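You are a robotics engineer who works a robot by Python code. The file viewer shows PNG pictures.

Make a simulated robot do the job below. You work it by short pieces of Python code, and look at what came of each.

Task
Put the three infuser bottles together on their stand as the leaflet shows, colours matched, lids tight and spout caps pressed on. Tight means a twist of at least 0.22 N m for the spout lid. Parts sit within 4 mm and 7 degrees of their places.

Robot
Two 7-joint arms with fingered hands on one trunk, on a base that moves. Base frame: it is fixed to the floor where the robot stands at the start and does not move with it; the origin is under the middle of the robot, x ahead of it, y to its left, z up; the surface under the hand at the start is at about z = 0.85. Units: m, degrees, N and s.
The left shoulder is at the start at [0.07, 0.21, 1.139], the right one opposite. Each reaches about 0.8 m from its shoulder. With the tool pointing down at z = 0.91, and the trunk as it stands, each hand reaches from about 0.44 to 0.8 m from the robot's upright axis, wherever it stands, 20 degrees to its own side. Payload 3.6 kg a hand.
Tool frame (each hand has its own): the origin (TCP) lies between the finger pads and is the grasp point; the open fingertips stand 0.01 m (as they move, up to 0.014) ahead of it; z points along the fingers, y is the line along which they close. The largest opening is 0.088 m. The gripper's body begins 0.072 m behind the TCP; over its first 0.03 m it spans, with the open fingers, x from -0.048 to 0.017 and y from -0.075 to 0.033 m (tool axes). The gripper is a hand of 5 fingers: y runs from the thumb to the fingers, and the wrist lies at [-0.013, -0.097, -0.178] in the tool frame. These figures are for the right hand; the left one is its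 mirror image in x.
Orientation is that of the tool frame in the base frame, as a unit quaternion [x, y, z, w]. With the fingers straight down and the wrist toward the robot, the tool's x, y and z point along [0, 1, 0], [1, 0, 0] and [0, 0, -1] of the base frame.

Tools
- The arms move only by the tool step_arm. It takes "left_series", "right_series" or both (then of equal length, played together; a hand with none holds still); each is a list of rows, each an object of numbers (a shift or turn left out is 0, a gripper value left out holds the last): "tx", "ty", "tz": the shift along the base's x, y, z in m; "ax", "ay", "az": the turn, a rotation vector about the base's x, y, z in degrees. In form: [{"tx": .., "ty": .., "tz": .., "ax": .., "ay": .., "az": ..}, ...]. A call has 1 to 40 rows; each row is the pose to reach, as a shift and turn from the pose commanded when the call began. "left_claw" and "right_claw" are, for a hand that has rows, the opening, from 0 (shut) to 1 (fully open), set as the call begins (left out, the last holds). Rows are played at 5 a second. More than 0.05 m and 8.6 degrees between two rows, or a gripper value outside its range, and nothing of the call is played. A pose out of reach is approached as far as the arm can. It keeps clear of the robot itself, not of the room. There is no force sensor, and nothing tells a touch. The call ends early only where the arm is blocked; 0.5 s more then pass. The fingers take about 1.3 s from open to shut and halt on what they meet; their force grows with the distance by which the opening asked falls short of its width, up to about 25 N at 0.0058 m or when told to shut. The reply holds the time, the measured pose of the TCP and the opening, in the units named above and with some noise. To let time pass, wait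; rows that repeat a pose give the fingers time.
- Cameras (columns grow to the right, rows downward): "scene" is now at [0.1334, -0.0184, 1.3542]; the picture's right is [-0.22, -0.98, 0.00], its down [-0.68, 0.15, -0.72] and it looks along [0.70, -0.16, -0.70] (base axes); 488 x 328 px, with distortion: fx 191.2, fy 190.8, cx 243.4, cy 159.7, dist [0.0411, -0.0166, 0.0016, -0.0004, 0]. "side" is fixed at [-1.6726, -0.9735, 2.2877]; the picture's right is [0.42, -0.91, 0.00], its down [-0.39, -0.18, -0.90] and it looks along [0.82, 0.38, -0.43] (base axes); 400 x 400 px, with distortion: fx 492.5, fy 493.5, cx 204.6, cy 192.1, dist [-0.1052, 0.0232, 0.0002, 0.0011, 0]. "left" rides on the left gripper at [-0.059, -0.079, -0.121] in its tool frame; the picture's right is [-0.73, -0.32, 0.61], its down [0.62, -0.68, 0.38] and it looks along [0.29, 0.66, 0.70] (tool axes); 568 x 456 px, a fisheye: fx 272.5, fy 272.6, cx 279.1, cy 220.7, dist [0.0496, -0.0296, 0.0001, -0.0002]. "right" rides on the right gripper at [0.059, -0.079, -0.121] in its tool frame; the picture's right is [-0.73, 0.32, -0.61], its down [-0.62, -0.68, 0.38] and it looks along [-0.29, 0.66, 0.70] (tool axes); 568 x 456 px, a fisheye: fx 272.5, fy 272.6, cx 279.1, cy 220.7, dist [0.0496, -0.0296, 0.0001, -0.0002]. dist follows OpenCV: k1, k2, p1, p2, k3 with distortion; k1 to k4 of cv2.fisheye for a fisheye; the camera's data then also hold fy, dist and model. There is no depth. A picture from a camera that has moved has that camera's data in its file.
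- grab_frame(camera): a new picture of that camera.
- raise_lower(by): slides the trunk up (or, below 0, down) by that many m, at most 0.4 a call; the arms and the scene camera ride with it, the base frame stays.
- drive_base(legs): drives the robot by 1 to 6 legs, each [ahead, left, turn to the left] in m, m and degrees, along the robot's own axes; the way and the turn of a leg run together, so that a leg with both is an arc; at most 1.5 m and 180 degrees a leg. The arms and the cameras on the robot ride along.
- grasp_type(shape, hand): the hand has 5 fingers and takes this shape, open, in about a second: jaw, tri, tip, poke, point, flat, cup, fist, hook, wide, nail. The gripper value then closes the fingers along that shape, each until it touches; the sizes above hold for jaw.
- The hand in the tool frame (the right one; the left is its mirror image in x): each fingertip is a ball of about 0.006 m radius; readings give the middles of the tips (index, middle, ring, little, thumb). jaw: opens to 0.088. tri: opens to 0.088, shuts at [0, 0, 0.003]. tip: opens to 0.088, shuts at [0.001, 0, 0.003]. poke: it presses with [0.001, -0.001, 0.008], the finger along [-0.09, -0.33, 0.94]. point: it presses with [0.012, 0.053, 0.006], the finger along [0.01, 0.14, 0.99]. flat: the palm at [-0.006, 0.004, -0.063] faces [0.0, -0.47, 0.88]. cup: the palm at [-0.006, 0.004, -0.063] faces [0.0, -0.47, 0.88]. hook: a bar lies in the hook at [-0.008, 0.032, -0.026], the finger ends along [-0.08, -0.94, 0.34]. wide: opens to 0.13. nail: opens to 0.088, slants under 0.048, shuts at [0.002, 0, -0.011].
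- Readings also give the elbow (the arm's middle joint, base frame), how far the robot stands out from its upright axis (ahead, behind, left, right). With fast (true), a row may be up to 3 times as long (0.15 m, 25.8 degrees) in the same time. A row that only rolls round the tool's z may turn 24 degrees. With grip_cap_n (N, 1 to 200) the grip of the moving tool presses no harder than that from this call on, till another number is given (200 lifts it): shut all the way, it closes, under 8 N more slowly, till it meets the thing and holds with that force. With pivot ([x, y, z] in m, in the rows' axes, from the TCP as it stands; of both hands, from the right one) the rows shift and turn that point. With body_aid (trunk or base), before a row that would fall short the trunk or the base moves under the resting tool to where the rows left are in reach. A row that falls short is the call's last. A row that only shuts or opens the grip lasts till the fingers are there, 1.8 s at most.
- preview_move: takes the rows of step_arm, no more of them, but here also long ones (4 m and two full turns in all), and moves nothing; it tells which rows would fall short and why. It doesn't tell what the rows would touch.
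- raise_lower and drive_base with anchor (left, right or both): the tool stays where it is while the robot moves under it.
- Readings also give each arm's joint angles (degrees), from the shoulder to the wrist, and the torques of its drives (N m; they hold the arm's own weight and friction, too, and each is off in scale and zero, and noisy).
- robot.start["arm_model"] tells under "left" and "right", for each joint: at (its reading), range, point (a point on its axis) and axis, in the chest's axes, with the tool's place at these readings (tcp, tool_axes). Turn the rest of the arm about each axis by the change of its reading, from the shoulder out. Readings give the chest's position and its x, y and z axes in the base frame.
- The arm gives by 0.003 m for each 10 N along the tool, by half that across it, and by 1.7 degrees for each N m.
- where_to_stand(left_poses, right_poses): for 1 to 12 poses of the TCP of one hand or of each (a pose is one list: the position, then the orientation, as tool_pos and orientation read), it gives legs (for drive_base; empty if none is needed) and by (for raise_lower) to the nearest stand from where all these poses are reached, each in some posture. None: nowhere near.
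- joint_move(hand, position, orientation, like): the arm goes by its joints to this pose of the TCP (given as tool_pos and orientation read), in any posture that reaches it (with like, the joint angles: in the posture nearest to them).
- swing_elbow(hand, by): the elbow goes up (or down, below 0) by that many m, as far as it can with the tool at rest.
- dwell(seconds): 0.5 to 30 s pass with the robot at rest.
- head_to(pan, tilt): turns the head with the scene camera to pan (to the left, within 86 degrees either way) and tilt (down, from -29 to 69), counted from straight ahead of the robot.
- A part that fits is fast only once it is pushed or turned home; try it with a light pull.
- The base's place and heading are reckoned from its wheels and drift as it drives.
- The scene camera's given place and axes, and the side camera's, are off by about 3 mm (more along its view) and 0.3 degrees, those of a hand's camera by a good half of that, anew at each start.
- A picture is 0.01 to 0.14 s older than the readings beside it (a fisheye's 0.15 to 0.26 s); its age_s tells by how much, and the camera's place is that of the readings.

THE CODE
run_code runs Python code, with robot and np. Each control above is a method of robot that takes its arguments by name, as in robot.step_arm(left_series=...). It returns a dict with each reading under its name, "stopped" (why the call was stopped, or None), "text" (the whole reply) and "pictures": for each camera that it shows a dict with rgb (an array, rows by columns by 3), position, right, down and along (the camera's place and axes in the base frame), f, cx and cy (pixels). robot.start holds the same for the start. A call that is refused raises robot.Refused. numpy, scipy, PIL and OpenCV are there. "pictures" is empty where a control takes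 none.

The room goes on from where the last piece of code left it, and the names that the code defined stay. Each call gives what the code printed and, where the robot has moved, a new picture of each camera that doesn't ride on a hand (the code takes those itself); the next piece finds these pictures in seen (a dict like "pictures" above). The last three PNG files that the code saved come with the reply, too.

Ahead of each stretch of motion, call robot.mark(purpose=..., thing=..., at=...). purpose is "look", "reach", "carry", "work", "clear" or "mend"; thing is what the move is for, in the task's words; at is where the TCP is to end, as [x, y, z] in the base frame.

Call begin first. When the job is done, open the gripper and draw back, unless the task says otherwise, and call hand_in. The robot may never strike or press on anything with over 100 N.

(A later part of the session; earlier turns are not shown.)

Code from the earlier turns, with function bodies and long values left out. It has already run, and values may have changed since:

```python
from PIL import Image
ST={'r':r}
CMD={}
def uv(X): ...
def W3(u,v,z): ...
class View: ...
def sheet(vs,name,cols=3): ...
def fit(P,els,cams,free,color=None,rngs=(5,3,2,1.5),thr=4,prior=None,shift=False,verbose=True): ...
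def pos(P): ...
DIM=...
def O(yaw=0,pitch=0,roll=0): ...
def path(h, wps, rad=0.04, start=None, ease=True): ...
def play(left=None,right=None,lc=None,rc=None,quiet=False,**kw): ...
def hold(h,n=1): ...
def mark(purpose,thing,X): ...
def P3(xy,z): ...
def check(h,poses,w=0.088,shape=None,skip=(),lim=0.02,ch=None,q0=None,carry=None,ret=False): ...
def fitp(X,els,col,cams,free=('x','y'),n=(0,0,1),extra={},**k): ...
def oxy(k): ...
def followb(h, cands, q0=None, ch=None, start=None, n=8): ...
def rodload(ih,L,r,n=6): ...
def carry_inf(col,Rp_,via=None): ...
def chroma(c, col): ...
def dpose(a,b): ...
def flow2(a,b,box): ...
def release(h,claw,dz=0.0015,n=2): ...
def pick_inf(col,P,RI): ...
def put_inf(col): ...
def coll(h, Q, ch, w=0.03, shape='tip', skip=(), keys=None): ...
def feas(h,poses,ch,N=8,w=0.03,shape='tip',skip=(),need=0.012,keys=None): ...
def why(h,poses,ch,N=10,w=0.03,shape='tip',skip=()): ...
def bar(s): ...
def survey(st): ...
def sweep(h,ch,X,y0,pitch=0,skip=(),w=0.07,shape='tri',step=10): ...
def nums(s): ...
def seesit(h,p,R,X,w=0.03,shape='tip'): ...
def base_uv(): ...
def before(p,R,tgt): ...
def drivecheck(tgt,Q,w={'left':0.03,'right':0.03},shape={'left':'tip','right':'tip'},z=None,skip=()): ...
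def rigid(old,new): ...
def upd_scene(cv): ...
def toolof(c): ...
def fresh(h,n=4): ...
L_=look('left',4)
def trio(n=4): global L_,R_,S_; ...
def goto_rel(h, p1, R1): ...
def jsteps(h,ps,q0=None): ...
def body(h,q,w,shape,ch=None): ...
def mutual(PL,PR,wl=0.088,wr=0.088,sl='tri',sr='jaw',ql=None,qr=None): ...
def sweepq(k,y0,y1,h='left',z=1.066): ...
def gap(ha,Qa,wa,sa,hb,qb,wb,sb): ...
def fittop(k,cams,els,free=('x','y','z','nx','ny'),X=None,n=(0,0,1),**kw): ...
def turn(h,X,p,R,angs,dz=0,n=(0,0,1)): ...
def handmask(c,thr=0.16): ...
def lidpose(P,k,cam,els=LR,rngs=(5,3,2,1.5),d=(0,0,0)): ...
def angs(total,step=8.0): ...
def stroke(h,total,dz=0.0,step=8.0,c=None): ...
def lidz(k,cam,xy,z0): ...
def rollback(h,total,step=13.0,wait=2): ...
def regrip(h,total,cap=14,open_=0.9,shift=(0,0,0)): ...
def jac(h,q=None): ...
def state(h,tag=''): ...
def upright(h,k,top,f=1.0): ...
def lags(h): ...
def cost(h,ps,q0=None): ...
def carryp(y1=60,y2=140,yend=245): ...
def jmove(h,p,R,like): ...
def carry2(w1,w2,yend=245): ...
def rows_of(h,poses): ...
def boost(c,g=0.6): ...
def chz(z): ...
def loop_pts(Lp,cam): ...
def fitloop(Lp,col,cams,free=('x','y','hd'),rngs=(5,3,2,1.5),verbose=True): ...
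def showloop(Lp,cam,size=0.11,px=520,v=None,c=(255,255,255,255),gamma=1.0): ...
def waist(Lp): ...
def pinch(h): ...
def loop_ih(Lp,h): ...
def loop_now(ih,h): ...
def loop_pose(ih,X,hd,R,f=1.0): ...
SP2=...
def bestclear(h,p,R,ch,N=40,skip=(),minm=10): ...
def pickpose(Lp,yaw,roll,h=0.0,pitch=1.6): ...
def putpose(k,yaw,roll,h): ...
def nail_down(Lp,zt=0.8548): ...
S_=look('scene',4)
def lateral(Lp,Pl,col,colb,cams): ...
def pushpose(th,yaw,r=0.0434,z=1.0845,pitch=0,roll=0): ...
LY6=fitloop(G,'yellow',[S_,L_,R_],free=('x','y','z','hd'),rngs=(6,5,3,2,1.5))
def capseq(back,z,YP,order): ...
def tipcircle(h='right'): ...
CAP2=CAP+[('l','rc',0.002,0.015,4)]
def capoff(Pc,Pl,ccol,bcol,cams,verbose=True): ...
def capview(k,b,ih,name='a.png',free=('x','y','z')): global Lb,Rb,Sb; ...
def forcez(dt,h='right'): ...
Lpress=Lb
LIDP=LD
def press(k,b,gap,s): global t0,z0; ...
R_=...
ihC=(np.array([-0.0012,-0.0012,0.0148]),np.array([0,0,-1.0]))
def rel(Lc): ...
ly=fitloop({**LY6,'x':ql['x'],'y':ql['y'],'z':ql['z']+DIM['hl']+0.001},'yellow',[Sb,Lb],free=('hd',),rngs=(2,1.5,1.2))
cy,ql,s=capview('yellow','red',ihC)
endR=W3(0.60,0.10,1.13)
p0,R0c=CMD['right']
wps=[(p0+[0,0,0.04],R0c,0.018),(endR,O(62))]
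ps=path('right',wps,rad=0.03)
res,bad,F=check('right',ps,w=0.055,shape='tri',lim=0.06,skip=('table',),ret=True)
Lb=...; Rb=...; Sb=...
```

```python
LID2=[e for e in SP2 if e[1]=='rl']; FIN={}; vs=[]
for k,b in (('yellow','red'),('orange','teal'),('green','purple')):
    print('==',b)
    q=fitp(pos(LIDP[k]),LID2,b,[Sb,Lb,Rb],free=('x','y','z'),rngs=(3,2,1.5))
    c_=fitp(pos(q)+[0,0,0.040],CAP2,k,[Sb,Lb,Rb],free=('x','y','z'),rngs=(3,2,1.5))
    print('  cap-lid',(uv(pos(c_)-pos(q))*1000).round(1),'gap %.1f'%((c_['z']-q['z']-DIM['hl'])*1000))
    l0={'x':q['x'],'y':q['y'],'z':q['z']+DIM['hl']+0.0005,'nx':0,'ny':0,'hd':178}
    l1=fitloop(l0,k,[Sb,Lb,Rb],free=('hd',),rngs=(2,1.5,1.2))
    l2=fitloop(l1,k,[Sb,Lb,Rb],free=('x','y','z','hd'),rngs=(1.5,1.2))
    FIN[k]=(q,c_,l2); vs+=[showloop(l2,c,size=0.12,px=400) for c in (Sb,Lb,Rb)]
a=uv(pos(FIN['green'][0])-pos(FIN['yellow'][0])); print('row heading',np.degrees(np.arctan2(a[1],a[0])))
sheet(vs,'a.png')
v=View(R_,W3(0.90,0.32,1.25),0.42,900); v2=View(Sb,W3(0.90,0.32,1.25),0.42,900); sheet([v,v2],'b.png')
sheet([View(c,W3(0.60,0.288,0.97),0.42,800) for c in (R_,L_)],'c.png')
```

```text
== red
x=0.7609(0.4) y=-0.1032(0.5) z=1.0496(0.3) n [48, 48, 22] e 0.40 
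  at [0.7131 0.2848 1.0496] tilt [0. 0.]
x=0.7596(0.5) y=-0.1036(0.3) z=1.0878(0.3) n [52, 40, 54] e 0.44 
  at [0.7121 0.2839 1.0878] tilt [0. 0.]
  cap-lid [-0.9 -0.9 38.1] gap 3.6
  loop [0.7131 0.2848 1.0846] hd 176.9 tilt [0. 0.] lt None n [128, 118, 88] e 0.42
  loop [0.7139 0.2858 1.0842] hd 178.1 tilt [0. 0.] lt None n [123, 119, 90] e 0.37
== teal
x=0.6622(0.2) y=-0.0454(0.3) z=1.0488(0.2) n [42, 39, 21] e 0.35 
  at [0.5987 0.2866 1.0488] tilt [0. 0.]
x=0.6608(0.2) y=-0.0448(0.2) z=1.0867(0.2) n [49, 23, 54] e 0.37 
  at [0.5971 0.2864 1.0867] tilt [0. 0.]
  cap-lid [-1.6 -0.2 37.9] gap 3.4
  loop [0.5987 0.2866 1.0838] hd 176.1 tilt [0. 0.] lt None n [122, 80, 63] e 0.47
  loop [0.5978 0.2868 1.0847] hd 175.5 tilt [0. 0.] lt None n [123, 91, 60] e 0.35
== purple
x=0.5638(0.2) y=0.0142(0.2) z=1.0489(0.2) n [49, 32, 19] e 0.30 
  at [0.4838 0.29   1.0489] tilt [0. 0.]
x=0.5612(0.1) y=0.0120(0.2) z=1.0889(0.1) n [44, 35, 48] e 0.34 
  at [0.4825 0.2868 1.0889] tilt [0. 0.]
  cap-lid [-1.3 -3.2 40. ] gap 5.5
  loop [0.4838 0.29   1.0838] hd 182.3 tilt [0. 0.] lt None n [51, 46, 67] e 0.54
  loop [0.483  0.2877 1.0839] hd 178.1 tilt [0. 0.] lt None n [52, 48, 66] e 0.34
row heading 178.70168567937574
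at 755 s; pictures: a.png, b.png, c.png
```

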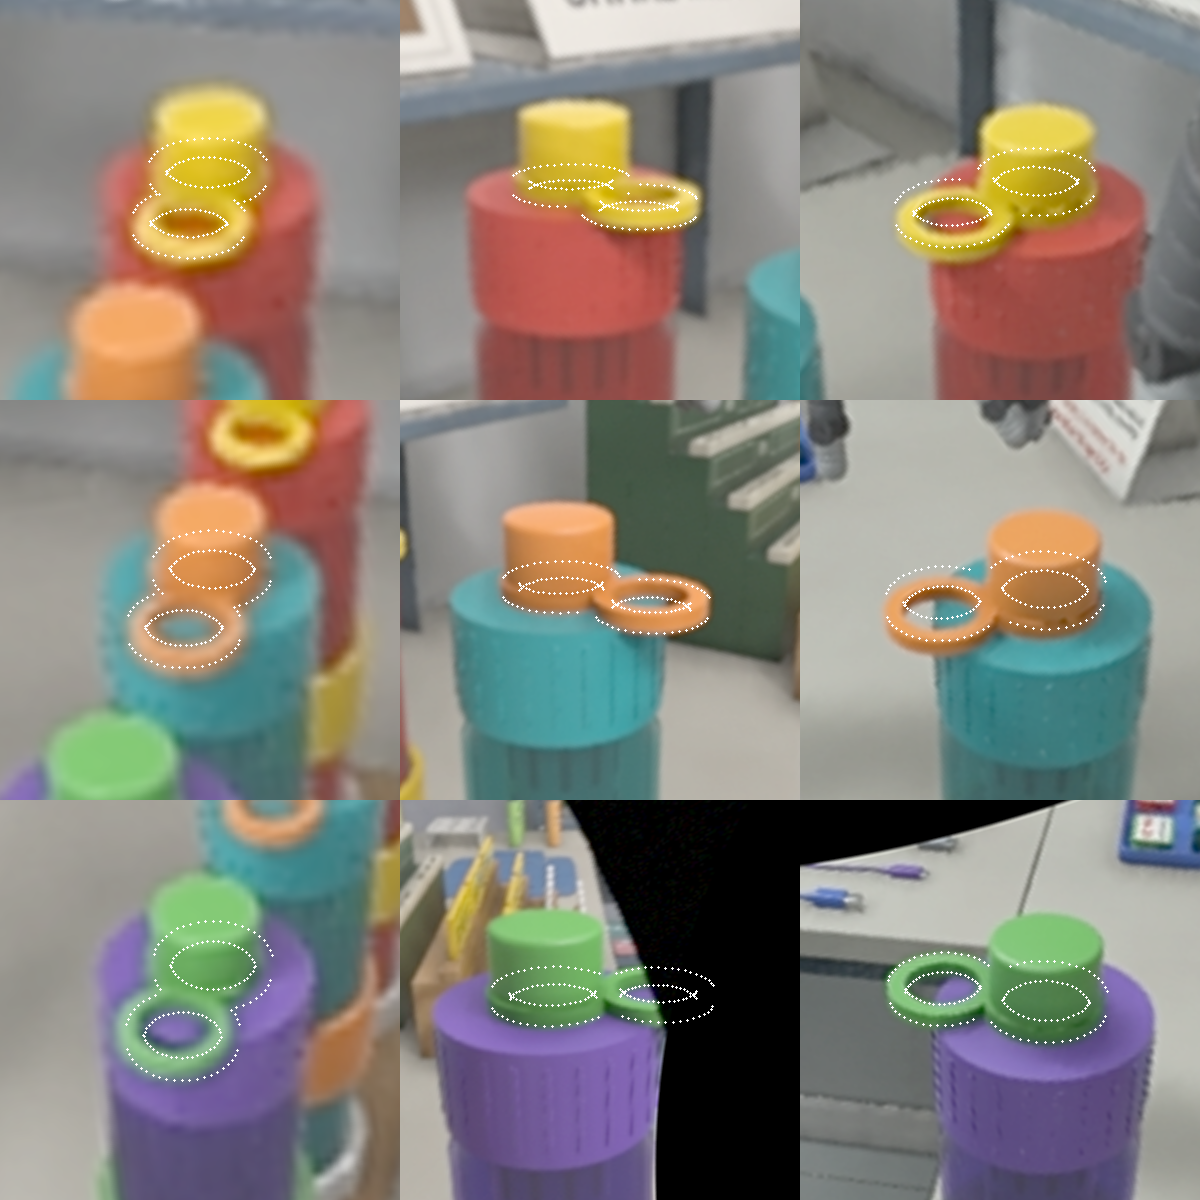

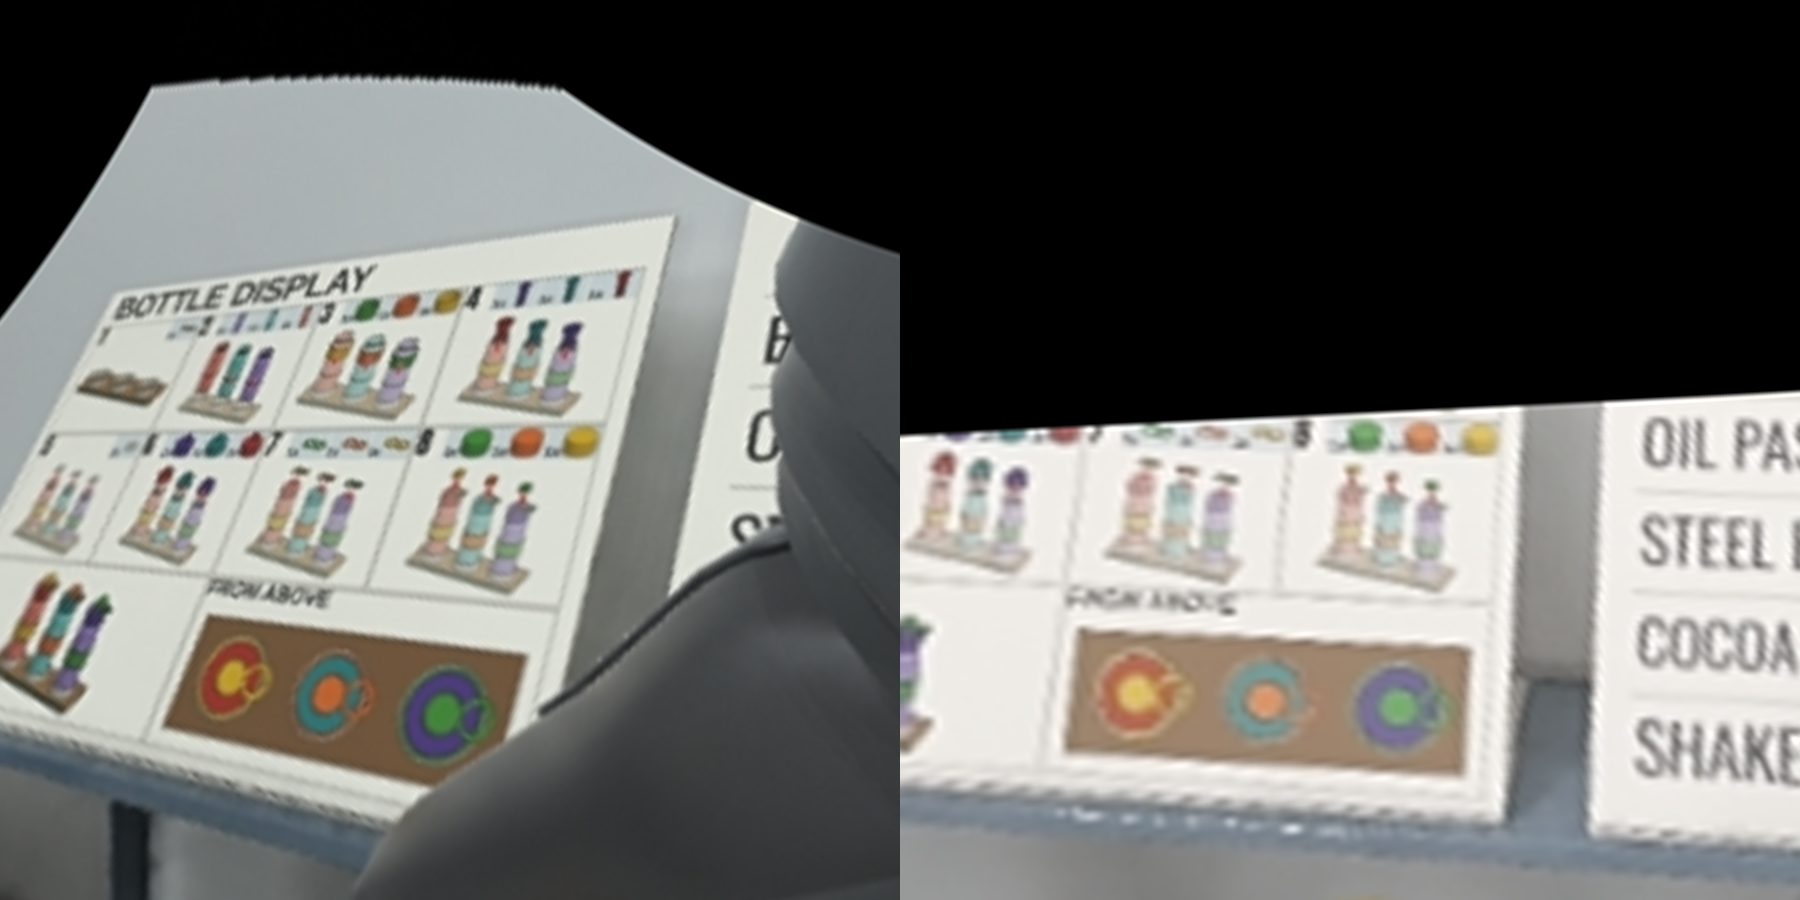

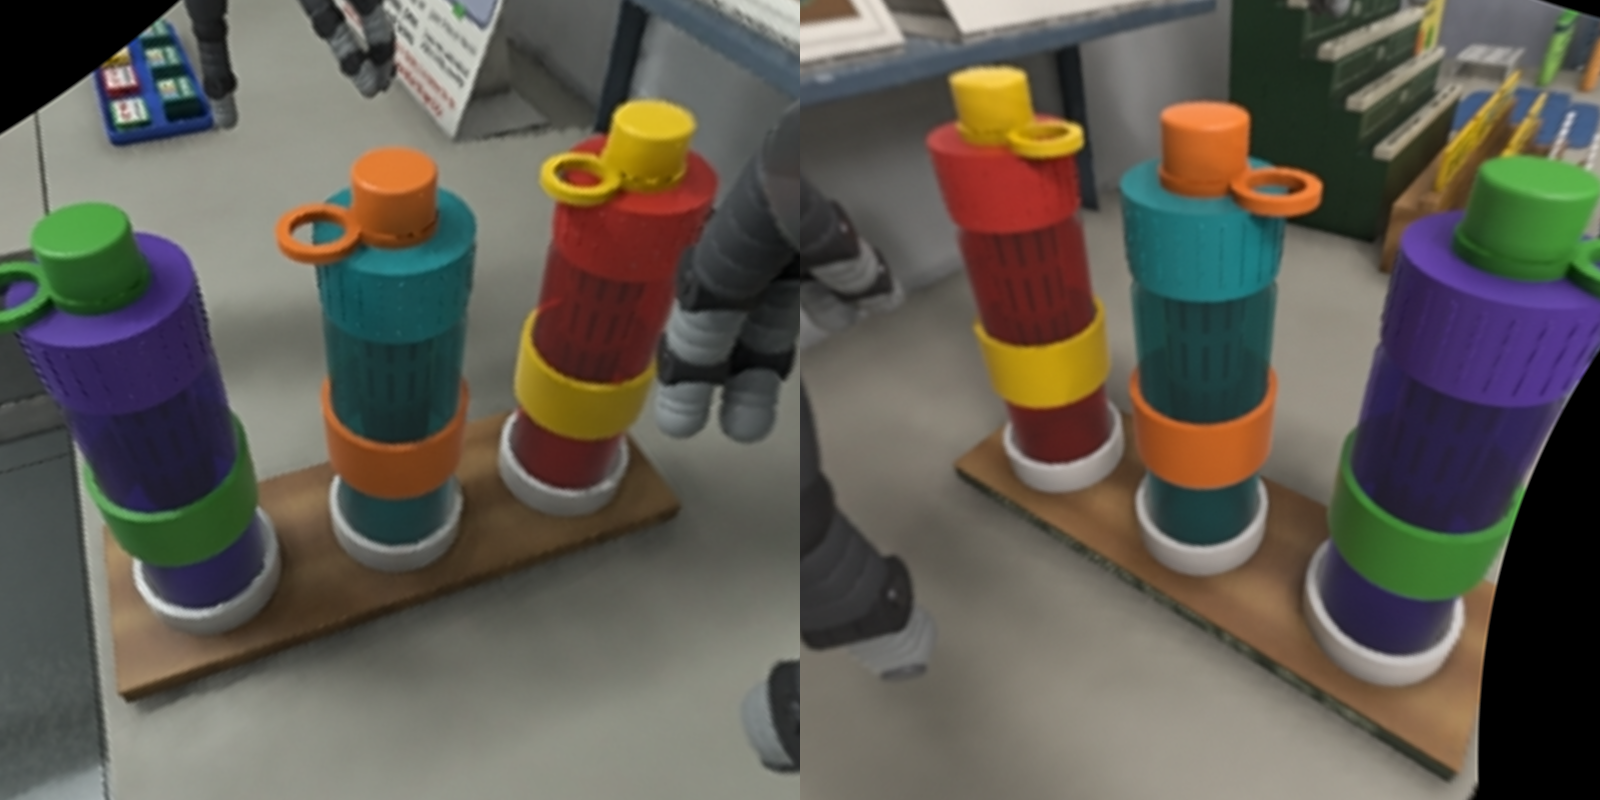

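```python
pl,Rl=CMD['left']; pr,Rr_=CMD['right']
eL=W3(0.50,0.52,1.11); eR=W3(0.52,0.04,1.10)
PL=path('left',[(eL,Rl,0.035)]); PR=path('right',[(eR,O(75),0.035)])
print(cost('left',PL),cost('right',PR))
a,ba_,_=check('left',PL,w=0.088,shape='jaw',lim=0.08,ret=True); b_,bb_,_=check('right',PR,w=0.088,shape='tri',lim=0.08,ret=True); print(a,ba_,b_,bb_)
if not ba_ and not bb_ and all(v[0]>0.03 for v in list(a.values())+list(b_.values())):
    mark('clear','finished bottles on their stand',eR)
    play(left=PL,right=PR,lc=1.0,rc=1.0)
    trio(4)
    sheet([View(c,W3(0.60,0.288,0.97),0.42,600) for c in (S_,L_,R_)],'a.png')
```

```text
(np.float64(5.7366420609287125), 21, 5, [83, 47, -69, 82, 120, -60, -33]) (np.float64(4.592258371915932), 11, 5, [112, 91, -94, 123, 110, -70, -17])
{} [] {} []
t 756.8 stopped None base uv [0.031 0.15 ] 25.3 chest z 1.1907
  left [0.4998 0.5207 1.1106] yaw/pitch/roll -40.0 19.8 -10.0 w 0.0865 jaw q [ 81  47 -66  82 118 -61 -32] err [-0.2  0.7  0.6] 0.2
  right [0.5172 0.0407 1.1008] yaw/pitch/roll 74.9 -0.0 0.1 w 0.083 tri q [110  92 -92 124 110 -70 -17] err [-2.8  0.7  0.8] 0.1
at 757 s; pictures: scene, side, a.png
```

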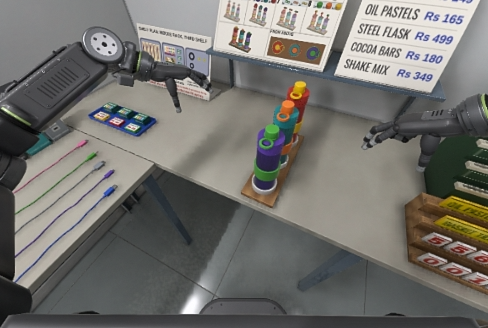

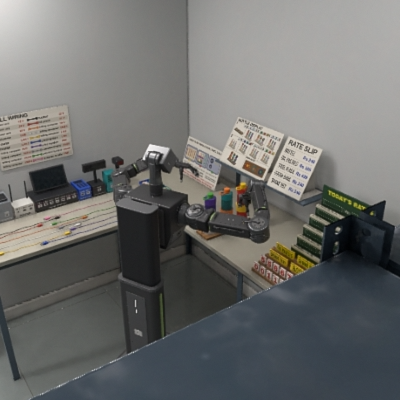

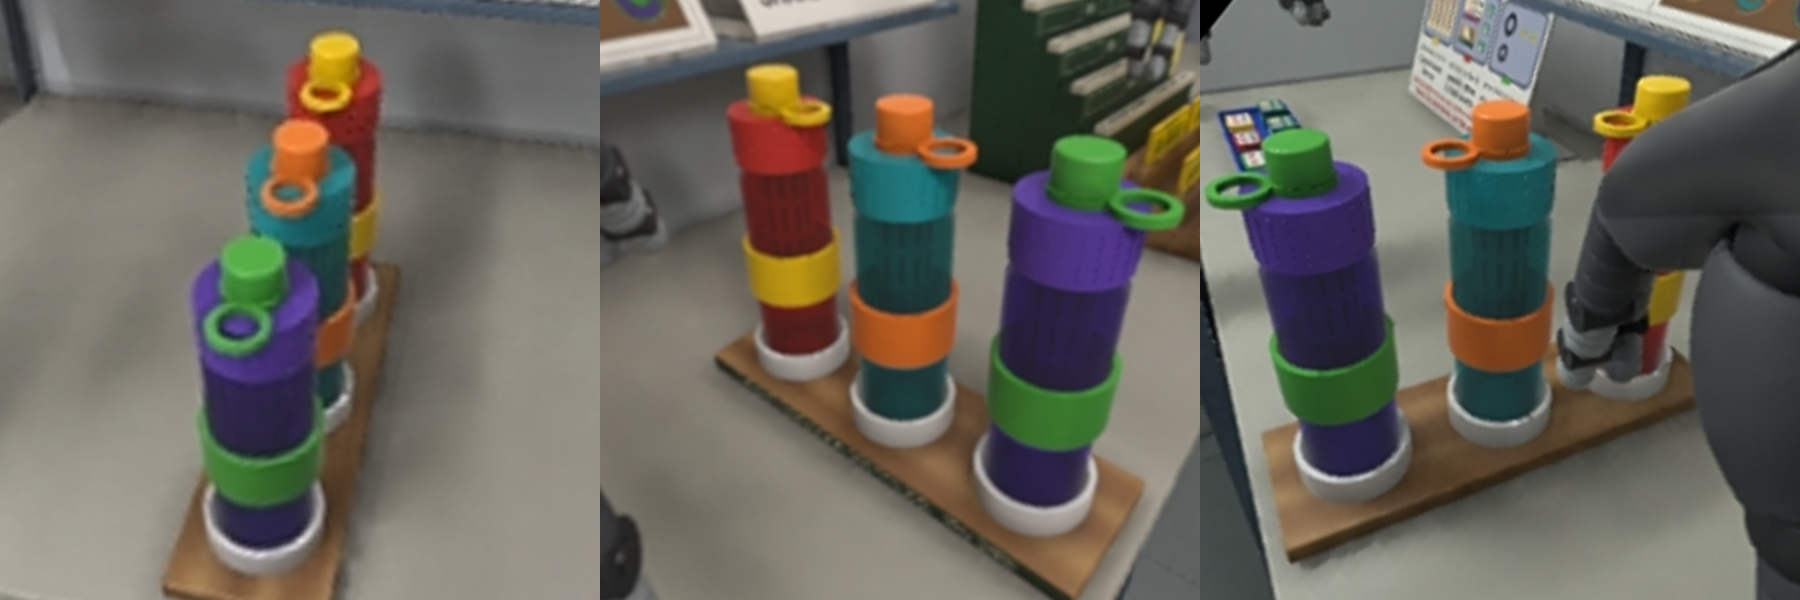

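Request:
hand_in()

```text
Handed in.
```

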